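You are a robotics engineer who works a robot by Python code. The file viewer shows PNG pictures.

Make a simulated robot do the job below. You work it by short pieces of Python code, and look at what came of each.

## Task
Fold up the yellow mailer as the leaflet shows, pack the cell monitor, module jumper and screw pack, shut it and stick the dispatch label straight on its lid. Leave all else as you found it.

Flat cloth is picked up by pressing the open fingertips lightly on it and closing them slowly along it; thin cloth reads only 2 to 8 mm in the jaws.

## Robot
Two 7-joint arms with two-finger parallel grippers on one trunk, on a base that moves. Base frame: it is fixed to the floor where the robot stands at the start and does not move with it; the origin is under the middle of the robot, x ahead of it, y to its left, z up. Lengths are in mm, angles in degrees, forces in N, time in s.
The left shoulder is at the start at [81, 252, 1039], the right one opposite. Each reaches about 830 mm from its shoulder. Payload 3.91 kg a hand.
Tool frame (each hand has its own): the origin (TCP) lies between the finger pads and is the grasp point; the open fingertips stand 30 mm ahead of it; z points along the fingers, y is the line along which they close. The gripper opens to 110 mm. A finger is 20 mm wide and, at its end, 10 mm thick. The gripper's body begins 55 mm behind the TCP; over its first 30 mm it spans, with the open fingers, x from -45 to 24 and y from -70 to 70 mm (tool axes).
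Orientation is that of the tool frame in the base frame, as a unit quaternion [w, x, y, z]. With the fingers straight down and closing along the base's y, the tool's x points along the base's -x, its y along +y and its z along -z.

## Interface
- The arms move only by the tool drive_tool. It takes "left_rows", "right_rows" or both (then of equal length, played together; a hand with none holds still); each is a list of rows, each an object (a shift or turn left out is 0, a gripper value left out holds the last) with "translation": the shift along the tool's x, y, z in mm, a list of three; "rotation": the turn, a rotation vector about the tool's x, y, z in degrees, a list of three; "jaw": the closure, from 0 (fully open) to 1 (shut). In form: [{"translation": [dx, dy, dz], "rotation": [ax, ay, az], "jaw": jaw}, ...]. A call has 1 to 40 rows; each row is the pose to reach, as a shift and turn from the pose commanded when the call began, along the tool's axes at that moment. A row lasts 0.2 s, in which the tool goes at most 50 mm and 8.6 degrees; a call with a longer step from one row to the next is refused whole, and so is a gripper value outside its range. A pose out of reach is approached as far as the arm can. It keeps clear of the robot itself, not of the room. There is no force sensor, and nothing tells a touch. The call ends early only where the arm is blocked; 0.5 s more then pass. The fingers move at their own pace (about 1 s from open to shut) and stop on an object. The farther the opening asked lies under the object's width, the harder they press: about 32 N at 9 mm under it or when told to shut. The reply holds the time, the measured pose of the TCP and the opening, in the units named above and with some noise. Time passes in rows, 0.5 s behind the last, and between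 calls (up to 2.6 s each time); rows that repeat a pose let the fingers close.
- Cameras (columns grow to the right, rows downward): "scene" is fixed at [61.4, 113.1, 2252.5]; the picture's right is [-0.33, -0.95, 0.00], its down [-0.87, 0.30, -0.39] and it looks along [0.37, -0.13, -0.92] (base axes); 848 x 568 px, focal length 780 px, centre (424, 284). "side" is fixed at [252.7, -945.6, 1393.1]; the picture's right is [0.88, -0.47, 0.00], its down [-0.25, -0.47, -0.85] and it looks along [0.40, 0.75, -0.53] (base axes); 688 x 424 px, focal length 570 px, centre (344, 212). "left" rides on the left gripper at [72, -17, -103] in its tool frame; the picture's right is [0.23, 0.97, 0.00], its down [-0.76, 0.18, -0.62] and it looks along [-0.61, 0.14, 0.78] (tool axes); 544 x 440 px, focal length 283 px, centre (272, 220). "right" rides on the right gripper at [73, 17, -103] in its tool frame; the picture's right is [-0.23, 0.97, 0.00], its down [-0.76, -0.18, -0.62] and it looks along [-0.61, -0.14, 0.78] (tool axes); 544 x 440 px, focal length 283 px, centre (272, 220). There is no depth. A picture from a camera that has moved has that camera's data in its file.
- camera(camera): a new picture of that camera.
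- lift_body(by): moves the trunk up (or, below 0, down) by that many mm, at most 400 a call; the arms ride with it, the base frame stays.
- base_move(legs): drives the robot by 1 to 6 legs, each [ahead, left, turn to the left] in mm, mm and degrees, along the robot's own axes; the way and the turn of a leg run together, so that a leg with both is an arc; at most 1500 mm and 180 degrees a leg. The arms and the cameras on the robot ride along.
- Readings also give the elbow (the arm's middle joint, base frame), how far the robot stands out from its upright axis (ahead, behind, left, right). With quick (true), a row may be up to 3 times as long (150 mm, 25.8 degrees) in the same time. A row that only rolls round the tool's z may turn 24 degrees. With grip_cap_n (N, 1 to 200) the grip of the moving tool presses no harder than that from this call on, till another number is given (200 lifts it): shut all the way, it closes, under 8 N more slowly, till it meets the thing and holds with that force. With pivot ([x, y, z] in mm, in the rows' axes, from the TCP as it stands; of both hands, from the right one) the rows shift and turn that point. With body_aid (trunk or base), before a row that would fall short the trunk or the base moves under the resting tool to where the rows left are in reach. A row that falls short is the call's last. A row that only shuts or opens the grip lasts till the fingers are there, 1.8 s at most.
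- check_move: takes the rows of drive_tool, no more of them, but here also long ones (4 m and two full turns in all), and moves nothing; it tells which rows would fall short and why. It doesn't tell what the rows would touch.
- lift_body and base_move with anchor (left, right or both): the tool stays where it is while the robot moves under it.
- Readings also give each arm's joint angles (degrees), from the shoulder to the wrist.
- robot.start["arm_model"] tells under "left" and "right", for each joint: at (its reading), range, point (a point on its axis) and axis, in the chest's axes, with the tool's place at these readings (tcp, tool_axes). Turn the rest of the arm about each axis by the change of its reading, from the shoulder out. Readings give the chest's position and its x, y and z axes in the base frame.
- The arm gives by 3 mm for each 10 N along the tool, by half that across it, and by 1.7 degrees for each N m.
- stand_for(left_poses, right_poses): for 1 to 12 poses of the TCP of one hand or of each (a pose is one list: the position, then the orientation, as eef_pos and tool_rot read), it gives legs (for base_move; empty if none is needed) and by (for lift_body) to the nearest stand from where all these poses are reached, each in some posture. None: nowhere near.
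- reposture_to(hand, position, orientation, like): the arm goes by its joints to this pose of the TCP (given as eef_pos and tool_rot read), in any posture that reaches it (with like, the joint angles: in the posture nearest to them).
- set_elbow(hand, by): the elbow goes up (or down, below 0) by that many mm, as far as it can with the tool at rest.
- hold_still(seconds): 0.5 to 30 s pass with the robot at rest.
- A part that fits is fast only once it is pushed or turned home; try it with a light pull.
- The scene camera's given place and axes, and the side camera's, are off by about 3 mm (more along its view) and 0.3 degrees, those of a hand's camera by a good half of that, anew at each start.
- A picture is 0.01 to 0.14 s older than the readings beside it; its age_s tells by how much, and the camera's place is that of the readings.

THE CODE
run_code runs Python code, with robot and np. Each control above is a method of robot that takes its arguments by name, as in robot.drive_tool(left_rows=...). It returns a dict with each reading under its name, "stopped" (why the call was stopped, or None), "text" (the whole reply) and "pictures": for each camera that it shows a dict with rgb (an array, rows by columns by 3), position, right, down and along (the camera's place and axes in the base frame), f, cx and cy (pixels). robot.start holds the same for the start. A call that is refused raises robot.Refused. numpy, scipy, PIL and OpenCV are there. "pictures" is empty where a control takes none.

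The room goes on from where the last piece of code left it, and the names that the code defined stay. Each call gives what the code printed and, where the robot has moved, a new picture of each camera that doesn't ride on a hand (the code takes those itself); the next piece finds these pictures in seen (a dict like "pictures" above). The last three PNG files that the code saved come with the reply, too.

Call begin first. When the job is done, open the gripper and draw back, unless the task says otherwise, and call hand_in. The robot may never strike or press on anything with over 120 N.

Request:
begin()

```text
The code runs in /workdir/runs/start0.
time_s: 0.0
left_eef_pos: [432.7, -7.0, 1045.7]
left_tool_rot: [0.001, 0.0, 1.0, 0.0]
left_gripper_width: 110.2
left_joint angles: [131.8, 7.6, -64.8, 94.7, 101.1, -115.2, 91.4]
left_elbow: [408.5, 269.5, 1099.1]
right_eef_pos: [318.2, -290.2, 1035.4]
right_tool_rot: [0.0, 0.0, 1.0, -0.001]
right_gripper_width: 110.2
right_joint angles: [132.8, 67.0, -57.5, 134.3, 123.6, -115.2, 76.1]
right_elbow: [229.8, -550.5, 1081.2]
trunk travel left (down, up): [-300.0, 214.0]
robot x, y, heading: [0.7, -0.4, -0.0]
stands out: [492.0, 316.0, 335.0, 621.0]
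chest position: [64.3, -1.0, 1050.7]
chest axes: [[0.8328, 0.0, -0.5536], [0.0, 1.0, 0.0], [0.5536, 0.0, 0.8328]]
at 0 s; pictures: scene, side
```

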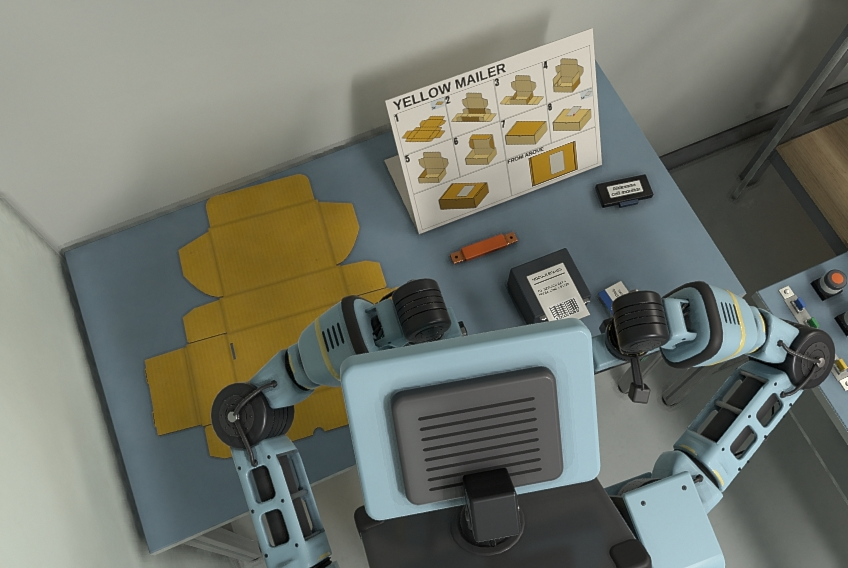

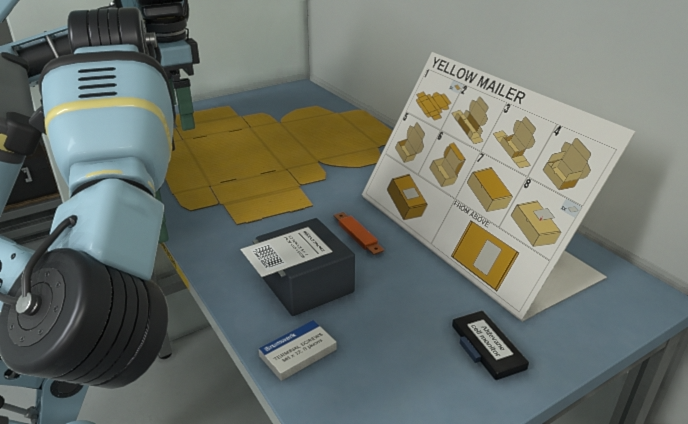

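```python
import json
from PIL import Image
for k,v in robot.start.items():
    if k not in('pictures',): print(k, str(v)[:2500])
def sv(p,name,scale=1,crop=None):
    im=Image.fromarray(p['rgb'] if isinstance(p,dict) else p)
    if crop: im=im.crop(crop)
    if scale!=1: im=im.resize((int(im.width*scale),int(im.height*scale)),Image.LANCZOS)
    im.save(name)
l=robot.camera(camera='left'); r=robot.camera(camera='right')
print(l['text']); print({k:(v if k!='rgb' else v.shape) for k,v in l['pictures']['left'].items()})
sv(l['pictures']['left'],'l.png',2); sv(r['pictures']['right'],'r.png',2)
sv(robot.start['pictures']['scene'],'s.png',4,(380,20,620,240))
```

```text
stopped None
text time_s: 0.0
left_eef_pos: [432.7, -7.0, 1045.7]
left_tool_rot: [0.001, 0.0, 1.0, 0.0]
left_gripper_width: 110.2
left_joint angles: [131.8, 7.6, -64.8, 94.7, 101.1, -115.2, 91.4]
left_elbow: [408.5, 269.5, 1099.1]
right_eef_pos: [318.2, -290.2, 1035.4]
right_tool_rot: [0.0, 0.0, 1.0, -0.001]
right_gripper_width: 110.2
right_joint angles: [132.8, 67.0, -57.5, 134.3, 123.6, -115.2, 76.1]
right_elbow: [229.8, -550.5, 1081.2]
trunk travel left (down, up): [-300.0, 214.0]
robot x, y, heading: [0.7, -0.4, -0.0]
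stands out: [492.0, 316.0, 335.0, 621.0]
chest position: [64.3, -1.0, 1050.7]
chest axes: [[0.8328, 0.0, -0.5536], [0.0, 1.0, 0.0], [0.5536, 0.0, 0.8328]]
time_s 0.0
left_eef_pos [432.7, -7.0, 1045.7]
left_tool_rot [0.001, 0.0, 1.0, 0.0]
left_gripper_width 110.2
left_joint angles [131.8, 7.6, -64.8, 94.7, 101.1, -115.2, 91.4]
left_elbow [408.5, 269.5, 1099.1]
right_eef_pos [318.2, -290.2, 1035.4]
right_tool_rot [0.0, 0.0, 1.0, -0.001]
right_gripper_width 110.2
right_joint angles [132.8, 67.0, -57.5, 134.3, 123.6, -115.2, 76.1]
right_elbow [229.8, -550.5, 1081.2]
trunk travel left (down, up) [-300.0, 214.0]
robot x, y, heading [0.7, -0.4, -0.0]
stands out [492.0, 316.0, 335.0, 621.0]
chest position [64.3, -1.0, 1050.7]
chest axes [[0.8328, 0.0, -0.5536], [0.0, 1.0, 0.0], [0.5536, 0.0, 0.8328]]
arm_model {'left': {'at': [131.79, 7.63, -64.82, 94.67, 101.15, -115.17, 91.36], 'range': [[-66.0, 170.0], [-23.0, 147.0], [-147.0, 147.0], [2.0, 144.0], [-164.0, 164.0], [-115.0, 115.0], [-172.0, 172.0]], 'point': [[20.0, 182.0, 0.0], [20.0, 252.0, 0.0], [93.8, 265.3, 65.9], [260.1, 269.3, 231.7], [256.8, 182.1, 286.1], [203.9, -6.9, 357.6], [234.4, -6.9, 311.8]], 'axis': [[0.0, -1.0, 0.0], [-0.6664, 0.0, 0.7456], [-0.739, -0.1328, -0.6605], [0.6452, -0.4216, -0.6371], [0.2534, 0.9048, -0.3422], [-0.8319, 0.0233, -0.5544], [-0.5546, 0.0, 0.8322]], 'slides': [False, False, False, False, False, False, False], 'tcp': [309.3, -6.9, 199.5], 'tool_axes': [[-0.8322, -0.0004, -0.5546], [-0.0003, 1.0, -0.0002], [0.5546, 0.0, -0.8322]]}, 'right': {'at': [132.85, 66.99, -57.49, 134.33, 123.6, -115.17, 76.08], 'range': [[-66.0, 170.0], [-23.0, 147.0], [-147.0, 147.0], [2.0, 144.0], [-164.0, 164.0], [-115.0, 115.0], [-172.0, 172.0]], 'point': [[20.0, -182.0, 0.0], [20.0, -252.0, 0.0], [48.6, -343.9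, 26.5], [121.5, -548.4, 116.1], [126.5, -474.9, 187.7], [115.1, -291.3, 286.7], [145.7, -291.3, 240.9]], 'axis': [[0.0, -1.0, 0.0], [0.6801, 0.0, -0.7332], [0.2866, -0.9204, 0.2658], [-0.9362, -0.2101, 0.2818], [-0.0546, 0.879, 0.4738], [0.8073, -0.2404, 0.539], [0.5551, -0.001, -0.8318]], 'slides': [False, False, False, False, False, False, False], 'tcp': [220.6, -291.4, 128.7], 'tool_axes': [[-0.8318, -0.0002, -0.5551], [0.0004, 1.0, -0.0009], [0.5551, -0.001, -0.8318]]}}
taken
{'position': array([ 359.9,  -22.8, 1147.5]), 'right': array([-0.2267,  0.974 , -0.0016]), 'down': array([0.7603, 0.178 , 0.6247]), 'along': array([ 0.6088,  0.1404, -0.7809]), 'f': 282.9, 'cx': 272.0, 'cy': 220.0, 'age_s': 0.043, 'rgb': (440, 544, 3)}
at 0 s; pictures: l.png, r.png, s.png
```

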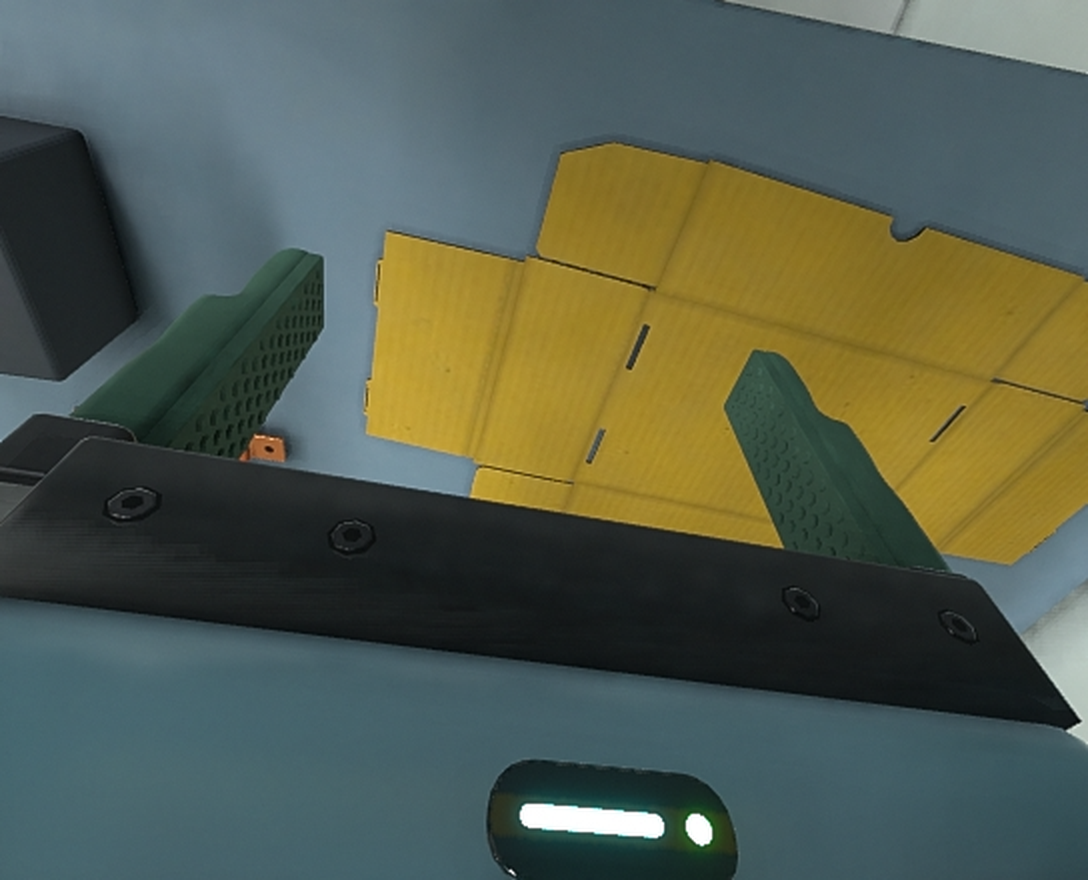

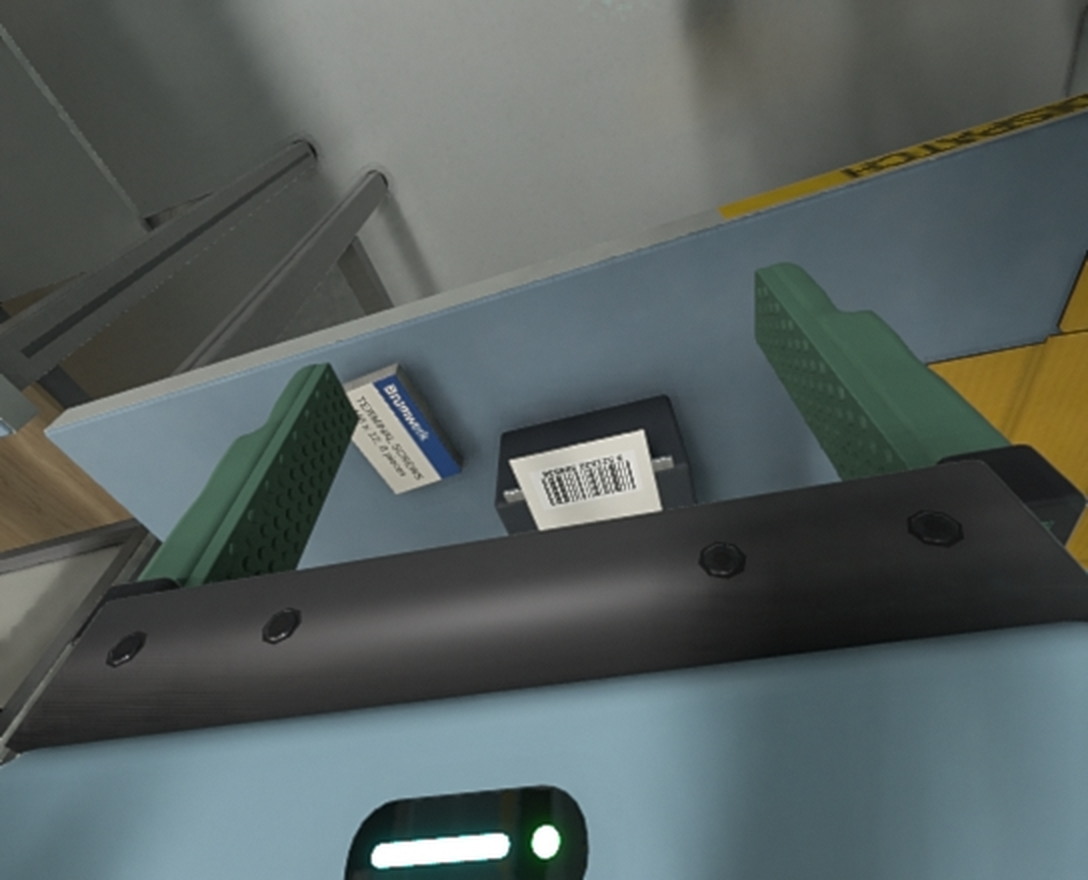

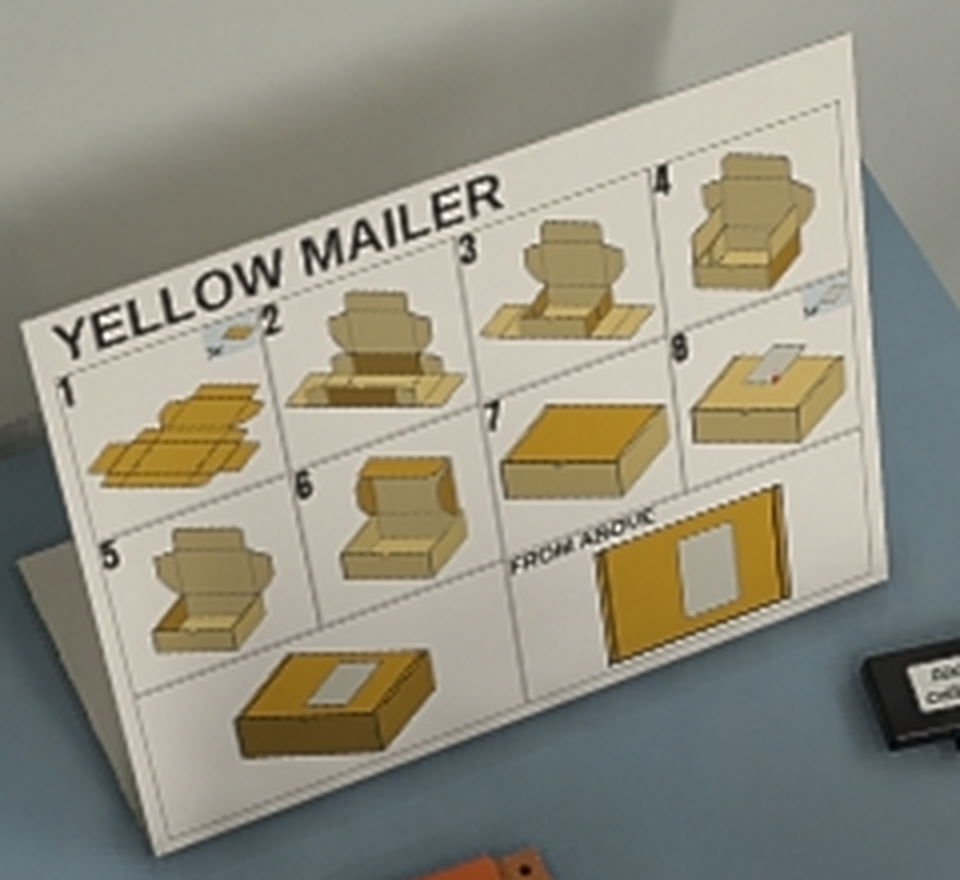

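```python
import cv2
from scipy.spatial.transform import Rotation as Rot
def ray(p,u,v):
    d=np.array(p['along'])+np.array(p['right'])*(u-p['cx'])/p['f']+np.array(p['down'])*(v-p['cy'])/p['f']
    return np.array(p['position'],float), d/np.linalg.norm(d)
def onz(p,u,v,z):
    o,d=ray(p,u,v); return o+d*(z-o[2])/d[2]
def proj(p,X):
    X=np.array(X,float)-np.array(p['position']); 
    M=np.array([p['right'],p['down'],p['along']]).T
    c=np.linalg.solve(M,X.T).T
    return np.stack([p['cx']+p['f']*c[...,0]/c[...,2],p['cy']+p['f']*c[...,1]/c[...,2]],-1)
def tri(obs):
    A=np.zeros((3,3));b=np.zeros(3)
    rs=[ray(*o) for o in obs]
    for o,d in rs:
        P=np.eye(3)-np.outer(d,d);A+=P;b+=P@o
    X=np.linalg.solve(A,b)
    return X,[round(float(np.linalg.norm(np.cross(X-o,d))),1) for o,d in rs]
np.set_printoptions(precision=1,suppress=True)
S0=robot.start['pictures']['scene'];D0=robot.start['pictures']['side']
L0=l['pictures']['left'];R0=r['pictures']['right']
for p in (S0,D0): print({k:(np.round(v,4).tolist() if k!='rgb' else 0) for k,v in p.items()})
print(tri([(S0,419,233),(D0,363,196)]))
print(tri([(S0,602,165),(D0,523,320)]))
print(tri([(S0,386,101),(D0,432,52)]))
print(tri([(S0,593,28),(D0,634,131)]))
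print(tri([(S0,62,249),(D0,309,79)]))
sv(S0,'s.png',2); sv(D0,'d.png',2)
```

```text
{'position': [61.4, 113.1, 2252.5], 'right': [-0.3257, -0.9455, 0.0], 'down': [-0.8721, 0.3004, -0.3863], 'along': [0.3652, -0.1258, -0.9224], 'f': 780.3, 'cx': 424.0, 'cy': 284.0, 'age_s': 0.113, 'rgb': 0}
{'position': [252.7, -945.6, 1393.1], 'right': [0.8827, -0.4699, 0.0], 'down': [-0.2496, -0.4689, -0.8473], 'along': [0.3981, 0.7479, -0.5312], 'f': 569.8, 'cx': 344.0, 'cy': 212.0, 'age_s': 0.111, 'rgb': 0}
(array([ 738.8, -109.3,  823.4]), [1.4, 1.4])
(array([ 763.6, -527.4,  827.1]), [2.3, 2.3])
(array([ 885.6,  -98.6, 1084.5]), [1.7, 1.7])
(array([ 912.5, -515.7, 1086.3]), [0.2, 0.2])
(array([946.4, 588.4, 815. ]), [2.5, 2.5])
at 0 s; pictures: s.png, d.png
```

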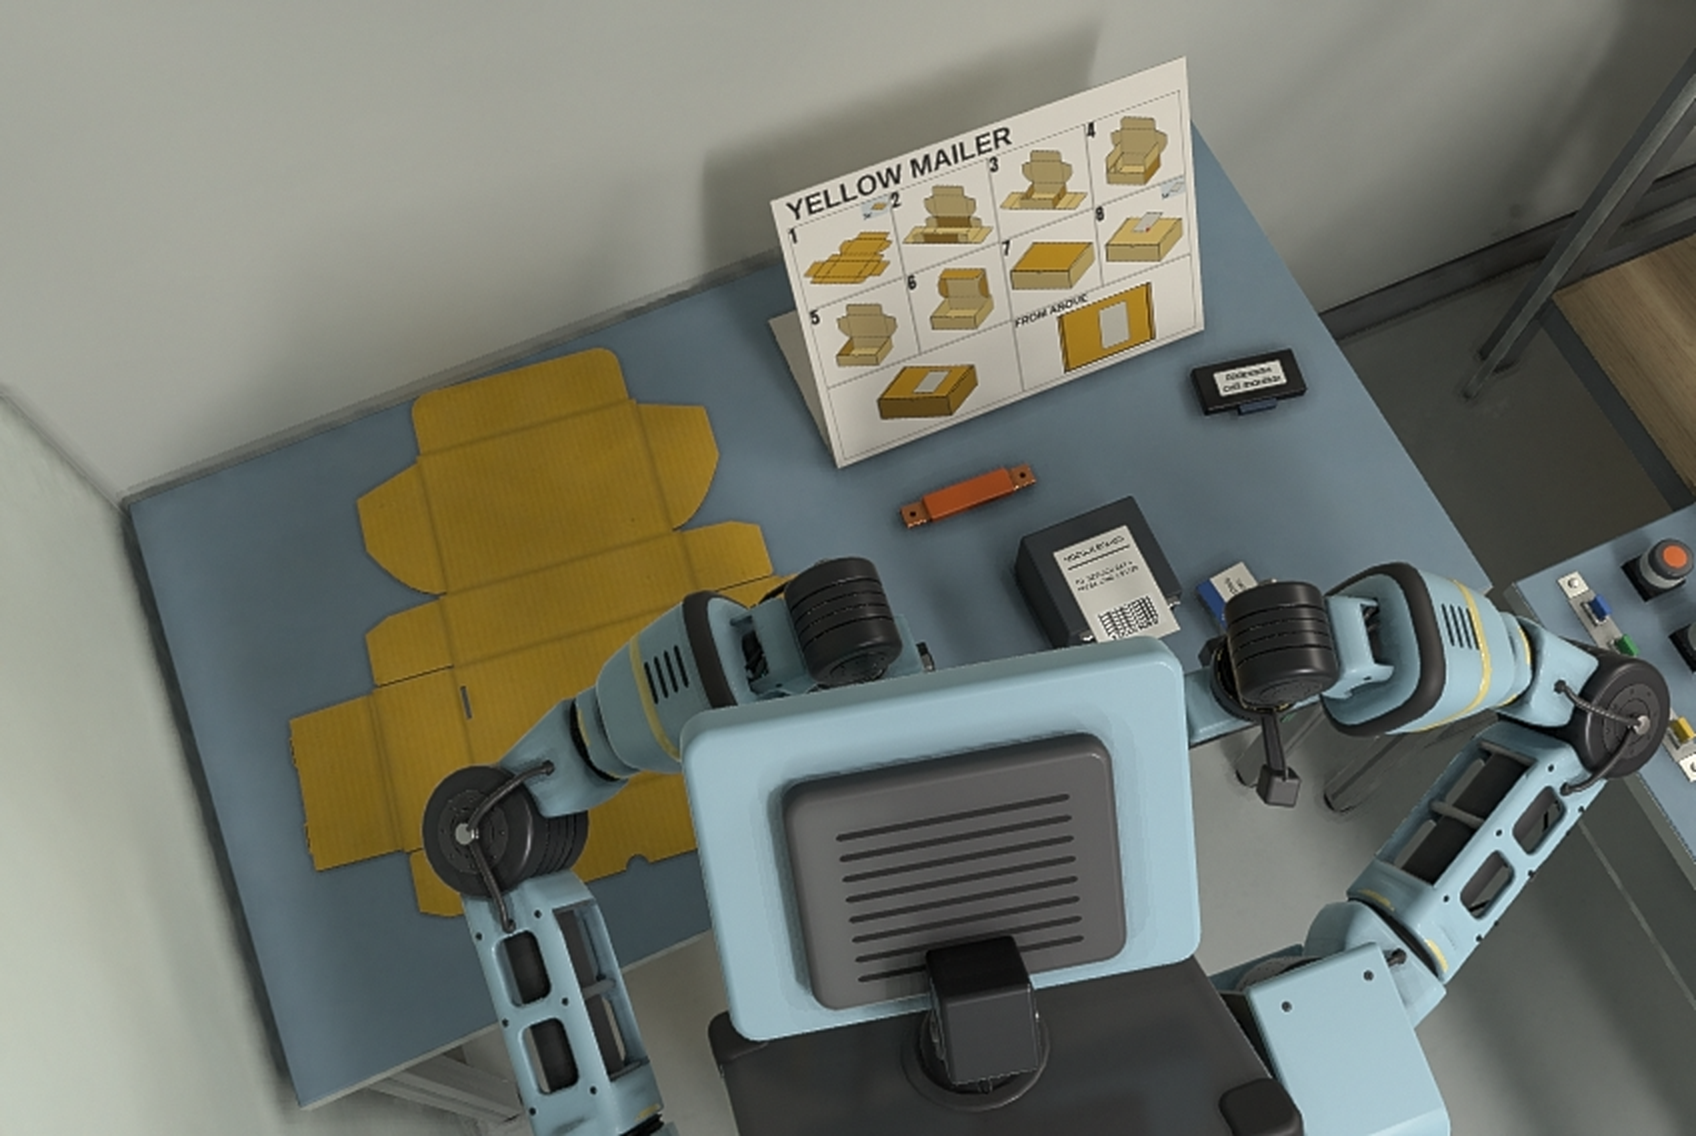

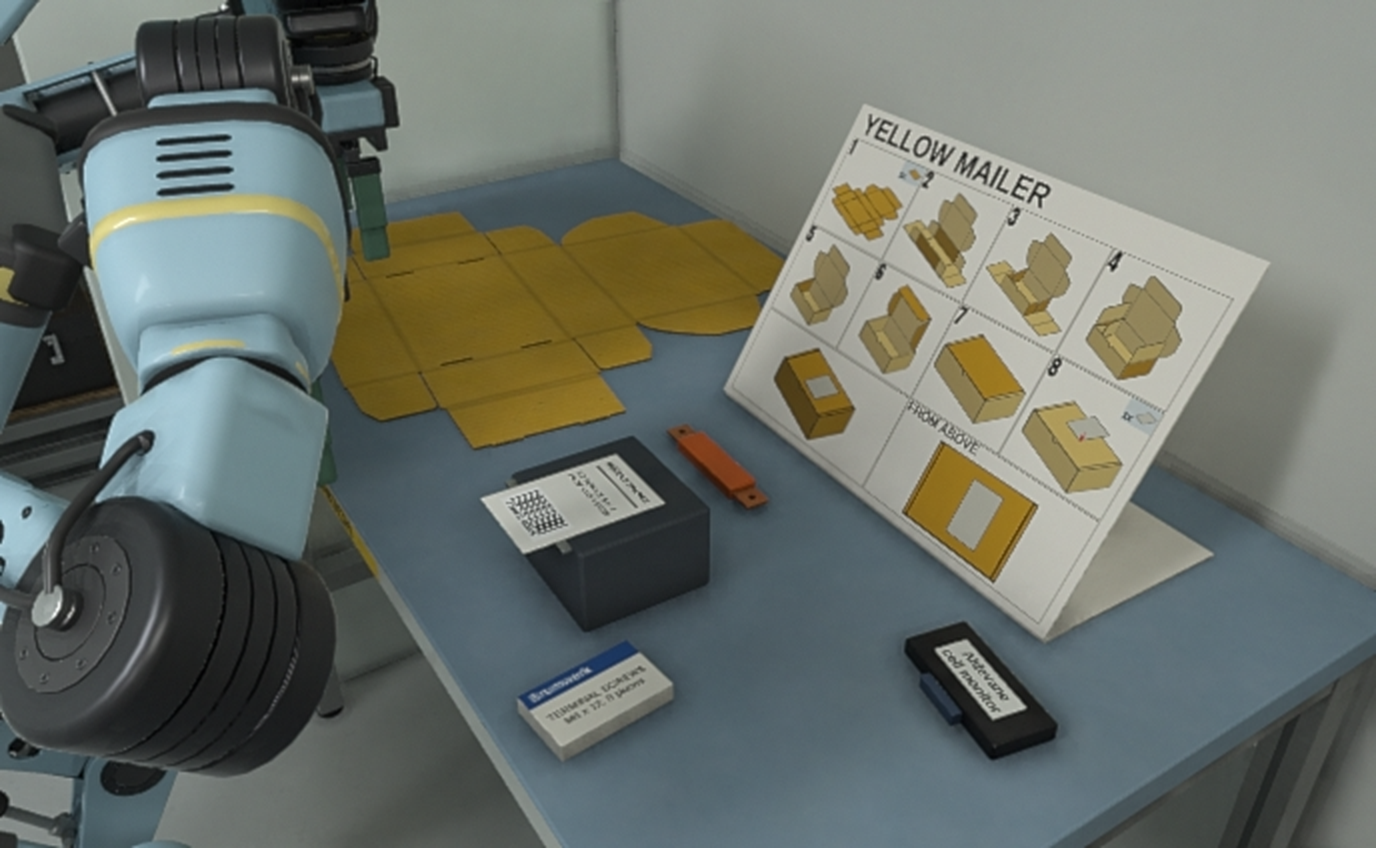

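```python
def q2R(q): return Rot.from_quat([q[1],q[2],q[3],q[0]]).as_matrix()
def R2q(R):
    q=Rot.from_matrix(R).as_quat(); return [float(q[3]),float(q[0]),float(q[1]),float(q[2])]
def nrm(v): v=np.array(v,float); return v/np.linalg.norm(v)
def Rzy(z,y):
    z=nrm(z); y=np.array(y,float); y=nrm(y-z*(y@z)); return np.array([np.cross(y,z),y,z]).T
def Rax(a,deg): return Rot.from_rotvec(nrm(a)*np.radians(deg)).as_matrix()
X_,Y_,Z_=np.eye(3)
DOWN=Rzy([0,0,-1],[0,1,0])
last=dict(robot.start)
cmd={h:[np.array(last[h+'_eef_pos'],float),q2R(last[h+'_tool_rot'])] for h in('left','right')}
def upd(res):
    global last
    for k,v in res.items(): last[k]=v
def sync(hs=('left','right')):
    for h in hs: cmd[h]=[np.array(last[h+'_eef_pos'],float),q2R(last[h+'_tool_rot'])]
def status(hs=('left','right')):
    for h in hs:
        p=np.array(last[h+'_eef_pos']);R=q2R(last[h+'_tool_rot'])
        e=np.degrees(Rot.from_matrix(R@cmd[h][1].T).as_rotvec())
        print(h,p,'err',p-cmd[h][0],'rerr',e,'w',last[h+'_gripper_width'],'J',np.round(last[h+'_joint angles']).astype(int).tolist(),'elb',np.round(last[h+'_elbow']).astype(int).tolist())
def dense(p0,R0,wps,step,astep):
    # wps: list of (p,R,jaw) ; returns list of per-segment counts
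    ns=[]
    for p,R,j in wps:
        a=np.degrees(Rot.from_matrix(R0.T@R).magnitude())
        ns.append(max(1,int(np.ceil(max(np.linalg.norm(p-p0)/step,a/astep)-1e-6)))); p0,R0=p,R
    return ns
def fill(h,wps):
    p0,R0=cmd[h]; out=[]
    for w in wps:
        w=tuple(w)+(None,)*(3-len(w))
        p=p0 if w[0] is None else np.array(w[0],float); R=R0 if w[1] is None else w[1]
        out.append((p,R,w[2])); p0,R0=p,R
    return out
def interp(h,wps,ns):
    p0,R0=cmd[h]; out=[]
    for (p,R,j),n in zip(wps,ns):
        rv=Rot.from_matrix(R0.T@R).as_rotvec()
        for i in range(1,n+1):
            t=i/n; out.append((p0+(p-p0)*t,R0@Rot.from_rotvec(rv*t).as_matrix(),j))
        p0,R0=p,R
    return out
def torows(h,poses):
    p0,R0=cmd[h]; rows=[]
    for p,R,j in poses:
        r={'translation':[float(x) for x in R0.T@(p-p0)],'rotation':[float(x) for x in np.degrees(Rot.from_matrix(R0.T@R).as_rotvec())]}
        if j is not None: r['jaw']=float(j)
        rows.append(r)
    return rows
def go(left=None,right=None,step=35,astep=7,quiet=False,**kw):
    W={h:fill(h,w) for h,w in (('left',left),('right',right)) if w}
    N={h:dense(*cmd[h],W[h],step,astep) for h in W}
    if len(W)==2 and len(W['left'])==len(W['right']):
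        n=[max(a,b) for a,b in zip(N['left'],N['right'])]; N={h:n for h in W}
    P={h:interp(h,W[h],N[h]) for h in W}
    m=max(len(x) for x in P.values())
    for h in P: P[h]+= [P[h][-1]]*(m-len(P[h]))
    ok=True
    for i in range(0,m,40):
        res=robot.drive_tool(**{h+'_rows':torows(h,P[h][i:i+40]) for h in P},**kw); upd(res)
        for h in P: cmd[h]=list(P[h][i:i+40][-1][:2])
        if res['stopped']:
            print('STOPPED',res['stopped']); status(list(P)); sync(list(P)); ok=False; break
    if not quiet and ok: status(list(P))
    return ok
def chk(left=None,right=None):
    W={h:fill(h,w) for h,w in (('left',left),('right',right)) if w}
    res=robot.check_move(**{h+'_rows':torows(h,W[h]) for h in W}); return res['text']
def jawf(w): return float(np.clip(1-w/110.,0,1))
def cam(h,name=None,scale=2,flip=True):
    p=robot.camera(camera=h)['pictures'][h]
    if name:
        im=p['rgb'][::-1,::-1] if (flip and h in('left','right')) else p['rgb']
        sv(np.ascontiguousarray(im),name,scale)
    return p
Rr=Rax(Y_,-35)@DOWN
print(Rr)
print(chk(right=[([600,-330,1120],Rr)]))
```

```text
[[-0.8  0.   0.6]
 [ 0.   1.   0. ]
 [-0.6  0.  -0.8]]
every row is in reach
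at 0 s; pictures: scene, side
```

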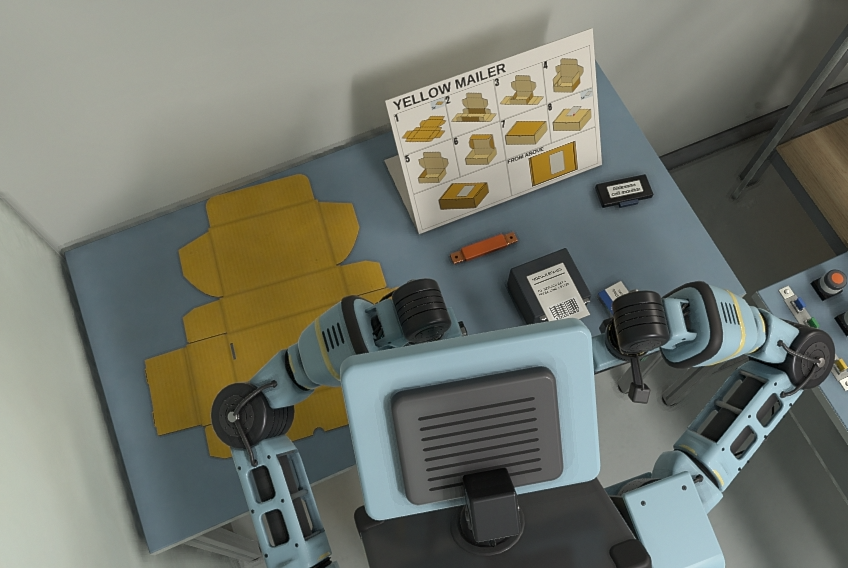

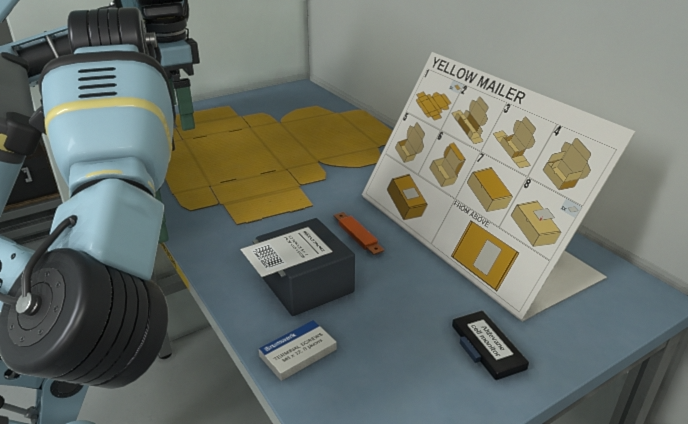

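```python
go(right=[([600,-330,1120],Rr),([740,-240,1080],Rr)])
p1=cam('right','a.png')
go(right=[([760,-400,1080],Rr)])
p2=cam('right','b.png')
```

```text
right [ 740.  -241.6 1080.1] err [ 0.  -1.6  0.1] rerr [0.2 0.1 0.1] w 110.2 J [137, 27, -76, 60, 72, -84, 31] elb [382, -377, 1111]
right [ 758.2 -401.8 1078.9] err [-1.8 -1.8 -1.1] rerr [ 0.3 -0.   0.2] w 110.2 J [137, 33, -72, 41, 74, -80, 6] elb [366, -408, 1114]
at 5 s; pictures: scene, side, a.png, b.png
```

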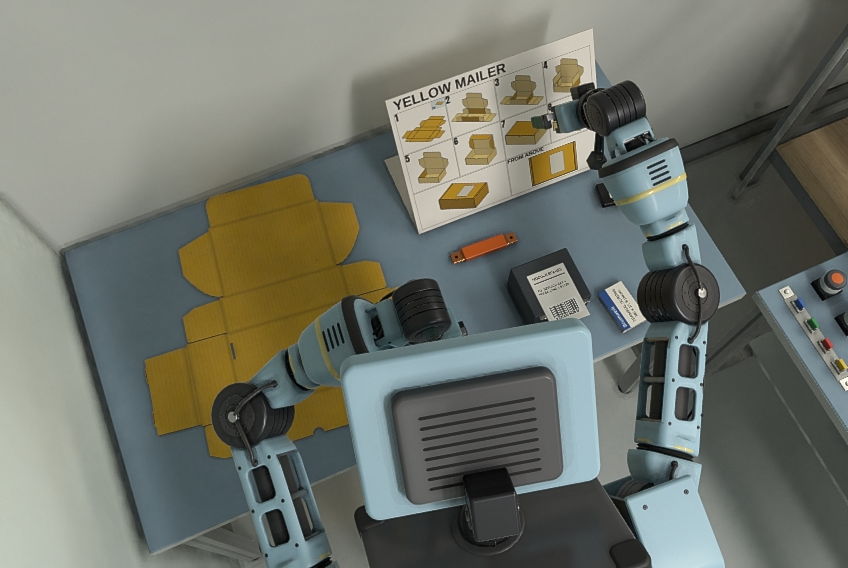

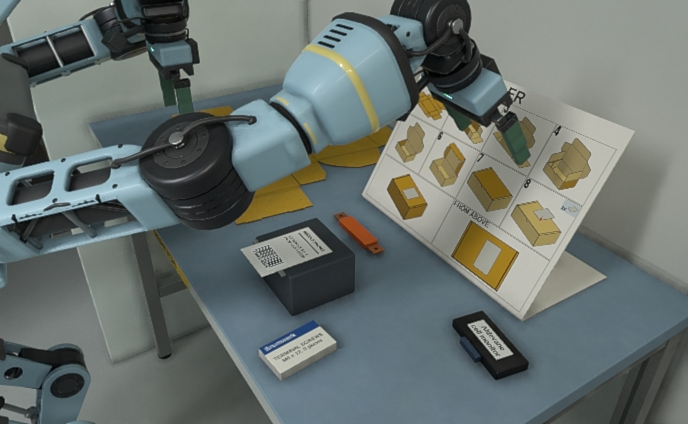

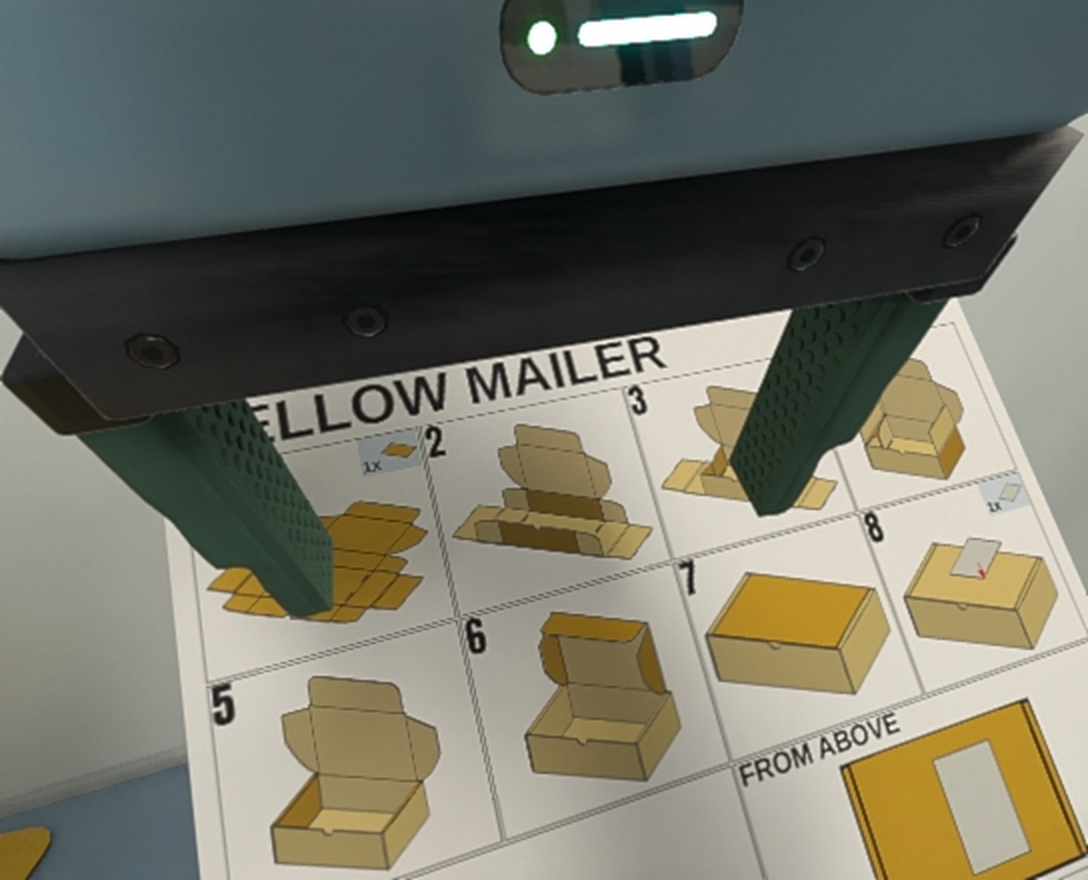

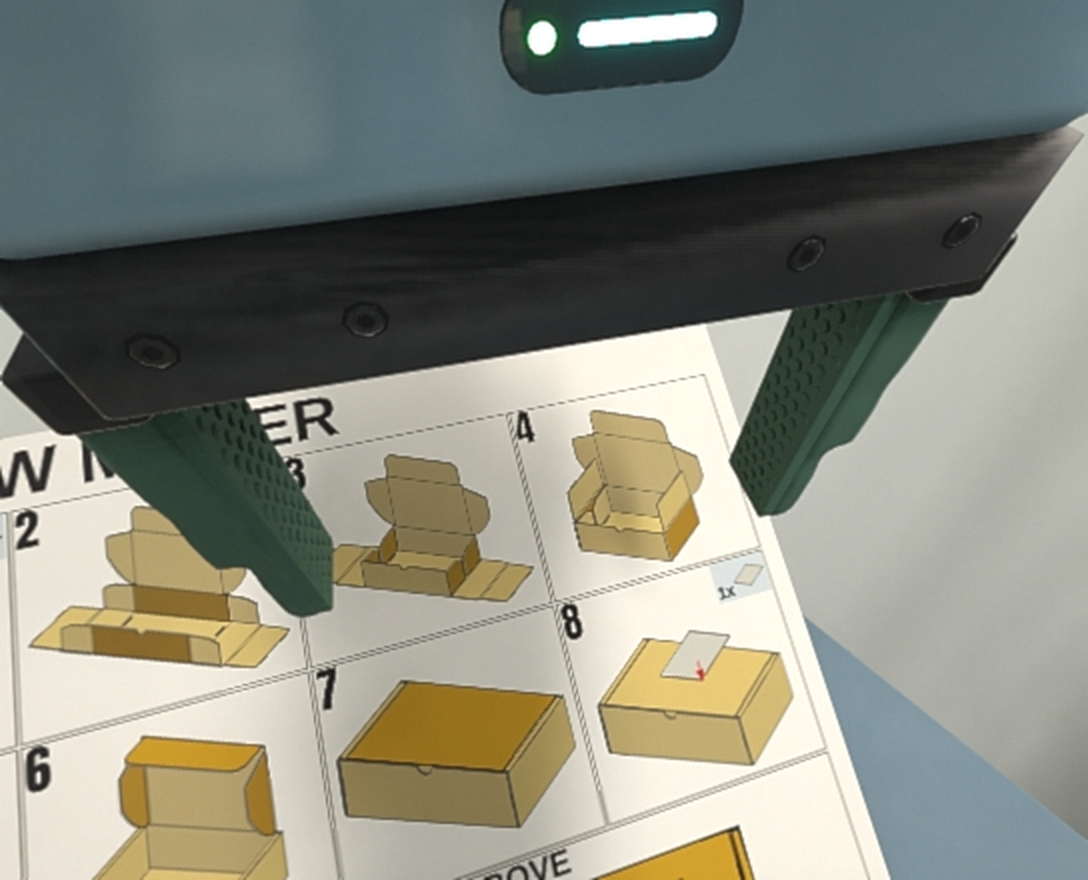

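```python
def rect(p,O,U,V,w,h,s):
    # O origin, U,V unit dirs, size w,h mm, s px/mm
    uu,vv=np.meshgrid((np.arange(int(w*s))+.5)/s,(np.arange(int(h*s))+.5)/s)
    X=np.array(O,float)+uu[...,None]*np.array(U,float)+vv[...,None]*np.array(V,float)
    q=proj(p,X.reshape(-1,3)).reshape(X.shape[0],X.shape[1],2).astype(np.float32)-0.5
    return cv2.remap(p['rgb'],q[...,0],q[...,1],cv2.INTER_CUBIC)
TL=np.array([885.6,-98.6,1084.5]);U=nrm(np.array([912.5,-515.7,1086.3])-TL);V=nrm(np.array([738.8,-109.3,823.4])-TL)
go(right=[([790,-300,1050],Rr)])
p3=cam('right'); sv(rect(p3,TL+U*80,U,V,280,230,4),'a.png')
go(right=[([730,-390,970],Rr)])
p4=cam('right'); sv(rect(p4,TL+U*180+V*110,U,V,250,200,4),'b.png')
go(right=[([720,-200,990],Rr)])
p5=cam('right'); sv(rect(p5,TL+U*0+V*100,U,V,250,200,4),'c.png')
go(right=[([600,-330,1120],Rr)])
```

```text
right [ 790.9 -301.5 1050.4] err [ 0.9 -1.5  0.4] rerr [ 0.2 -0.   0.1] w 110.2 J [134, 22, -74, 38, 71, -76, 15] elb [391, -352, 1106]
right [ 729.3 -390.7  969.2] err [-0.7 -0.7 -0.8] rerr [ 0.2 -0.   0.2] w 110.2 J [124, 46, -75, 68, 72, -71, 22] elb [332, -474, 1051]
right [ 723.4 -201.   989.3] err [ 3.4 -1.  -0.7] rerr [ 0.2 -0.   0.1] w 110.2 J [128, 30, -79, 74, 66, -79, 45] elb [383, -391, 1073]
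right [ 602.1 -331.3 1119.4] err [ 2.1 -1.3 -0.6] rerr [ 0.2 -0.1  0.1] w 110.2 J [140, 53, -71, 94, 79, -95, 39] elb [294, -501, 1111]
at 11 s; pictures: scene, side, a.png, b.png, c.png
```

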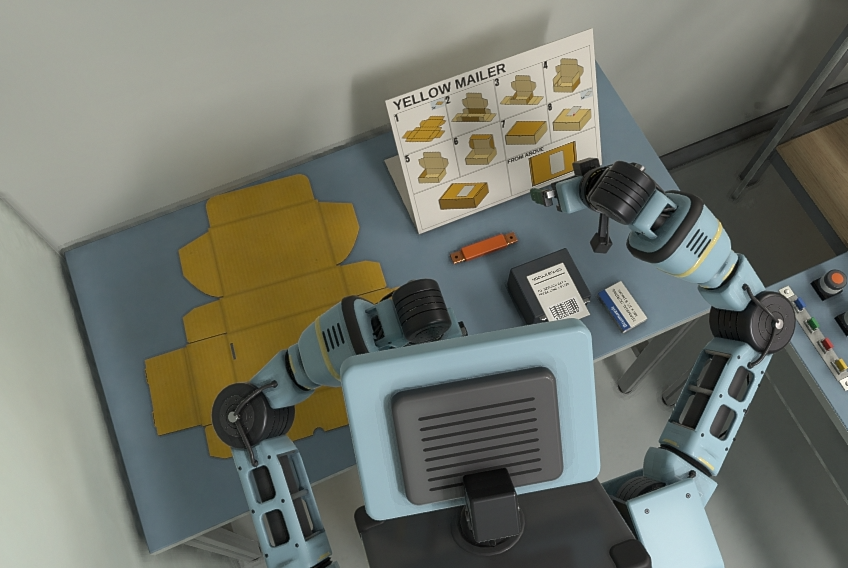

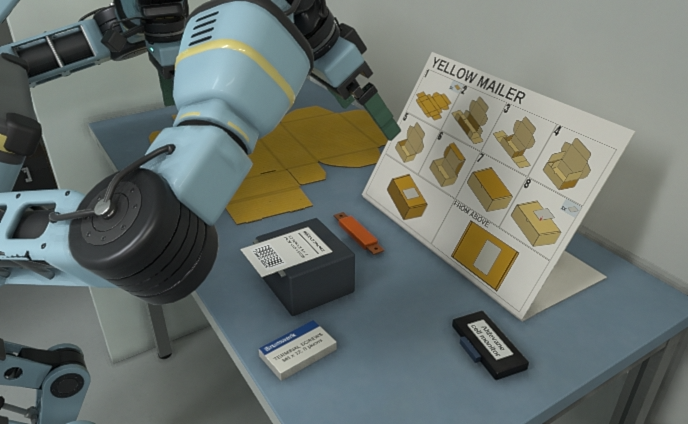

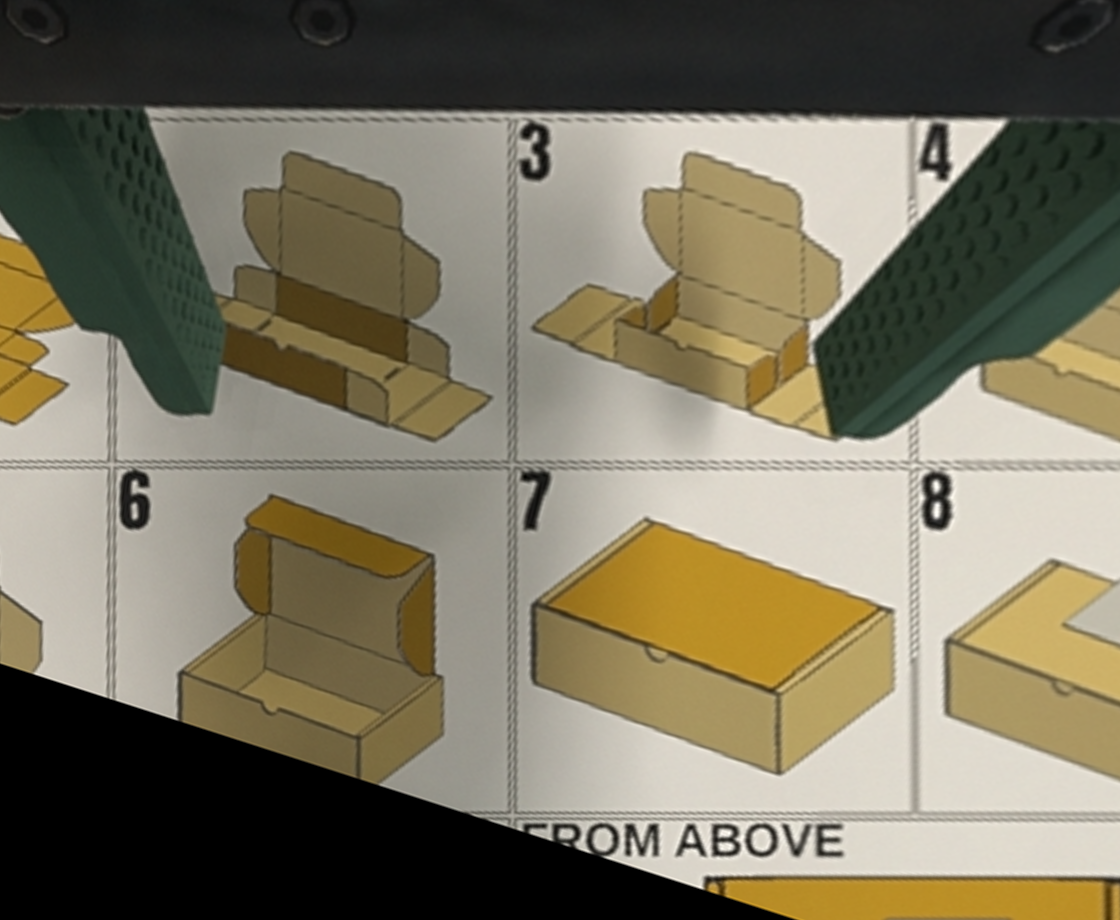

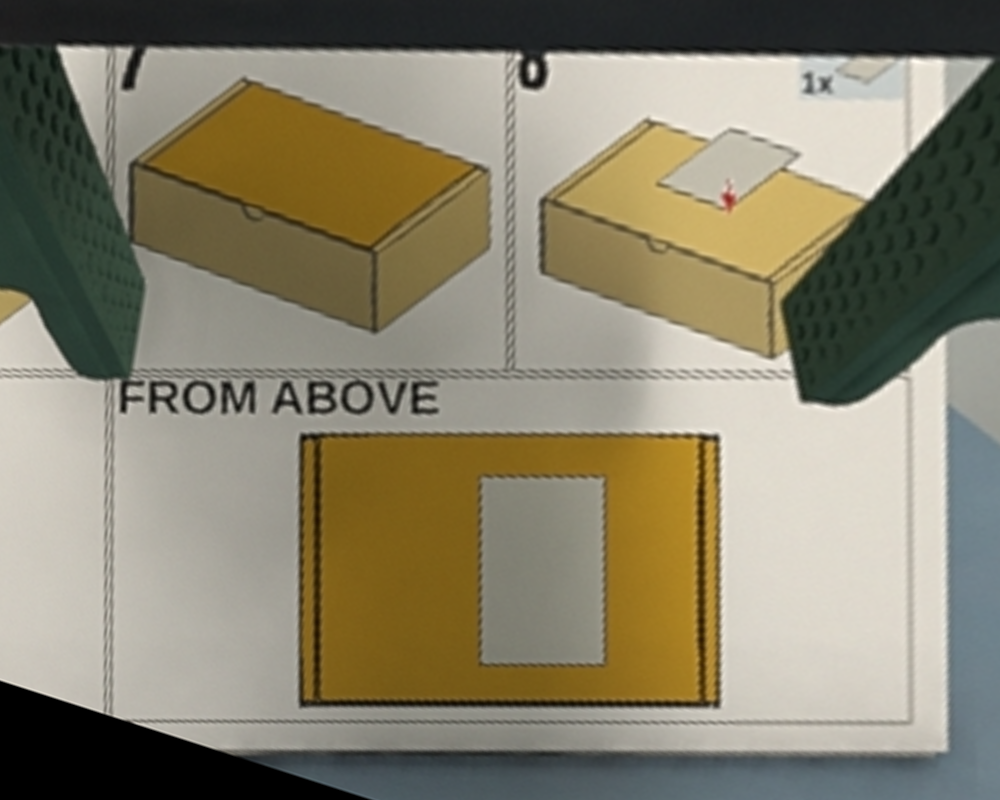

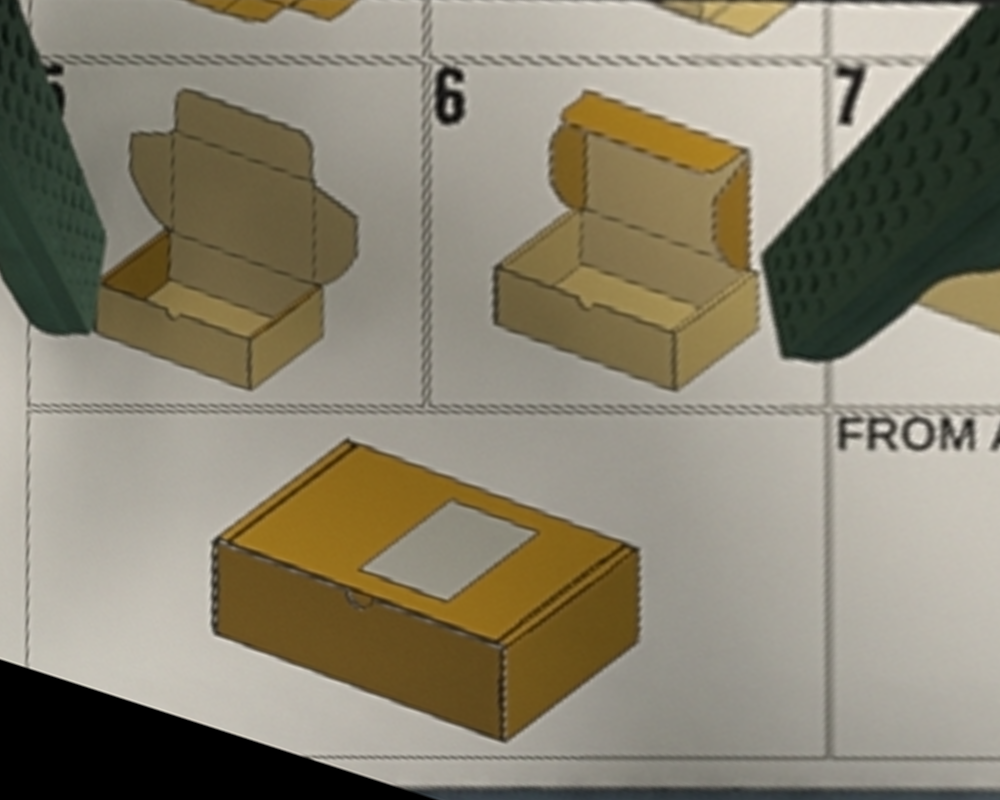

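```python
def ortho(p,z,x0=250,x1=1000,y0=-100,y1=650,s=1.5,grid=50):
    im=rect(p,[x1,y1,z],[0,-1,0],[-1,0,0],y1-y0,x1-x0,s).copy()
    if grid:
        for x in range(int(np.ceil(x0/grid))*grid,int(x1)+1,grid):
            v=int((x1-x)*s); cv2.line(im,(0,v),(12,v),(255,0,0),1); cv2.putText(im,str(x),(14,v+4),0,0.4,(255,255,255),1)
        for y in range(int(np.ceil(y0/grid))*grid,int(y1)+1,grid):
            u=int((y1-y)*s); cv2.line(im,(u,0),(u,12),(255,0,0),1); cv2.putText(im,str(y),(u-12,24),0,0.4,(255,255,255),1)
        for x in range(int(np.ceil(x0/grid))*grid,int(x1)+1,grid):
            for y in range(int(np.ceil(y0/grid))*grid,int(y1)+1,grid):
                cv2.circle(im,(int((y1-y)*s),int((x1-x)*s)),1,(255,0,0),-1)
    return im
Rl=Rax(Y_,-20)@DOWN
print(chk(left=[([560,230,1130],Rl)]))
go(left=[([560,230,1130],Rl)],right=[([400,-300,1100],Rl)])
pl1=cam('left','a.png')
sv(ortho(pl1,822),'b.png')
sv(ortho(S0,822),'c.png')
```

```text
every row is in reach
left [ 560.7  230.  1128.7] err [ 0.7  0.  -1.3] rerr [0.  0.2 0. ] w 110.2 J [149, 40, -79, 90, 94, -105, 52] elb [324, 446, 1159]
right [ 402.1 -301.8 1099.5] err [ 2.1 -1.8 -0.5] rerr [ 0.3 -0.1 -0.2] w 110.2 J [144, 64, -64, 124, 106, -111, 63] elb [234, -541, 1114]
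at 13 s; pictures: scene, side, a.png, b.png, c.png
```

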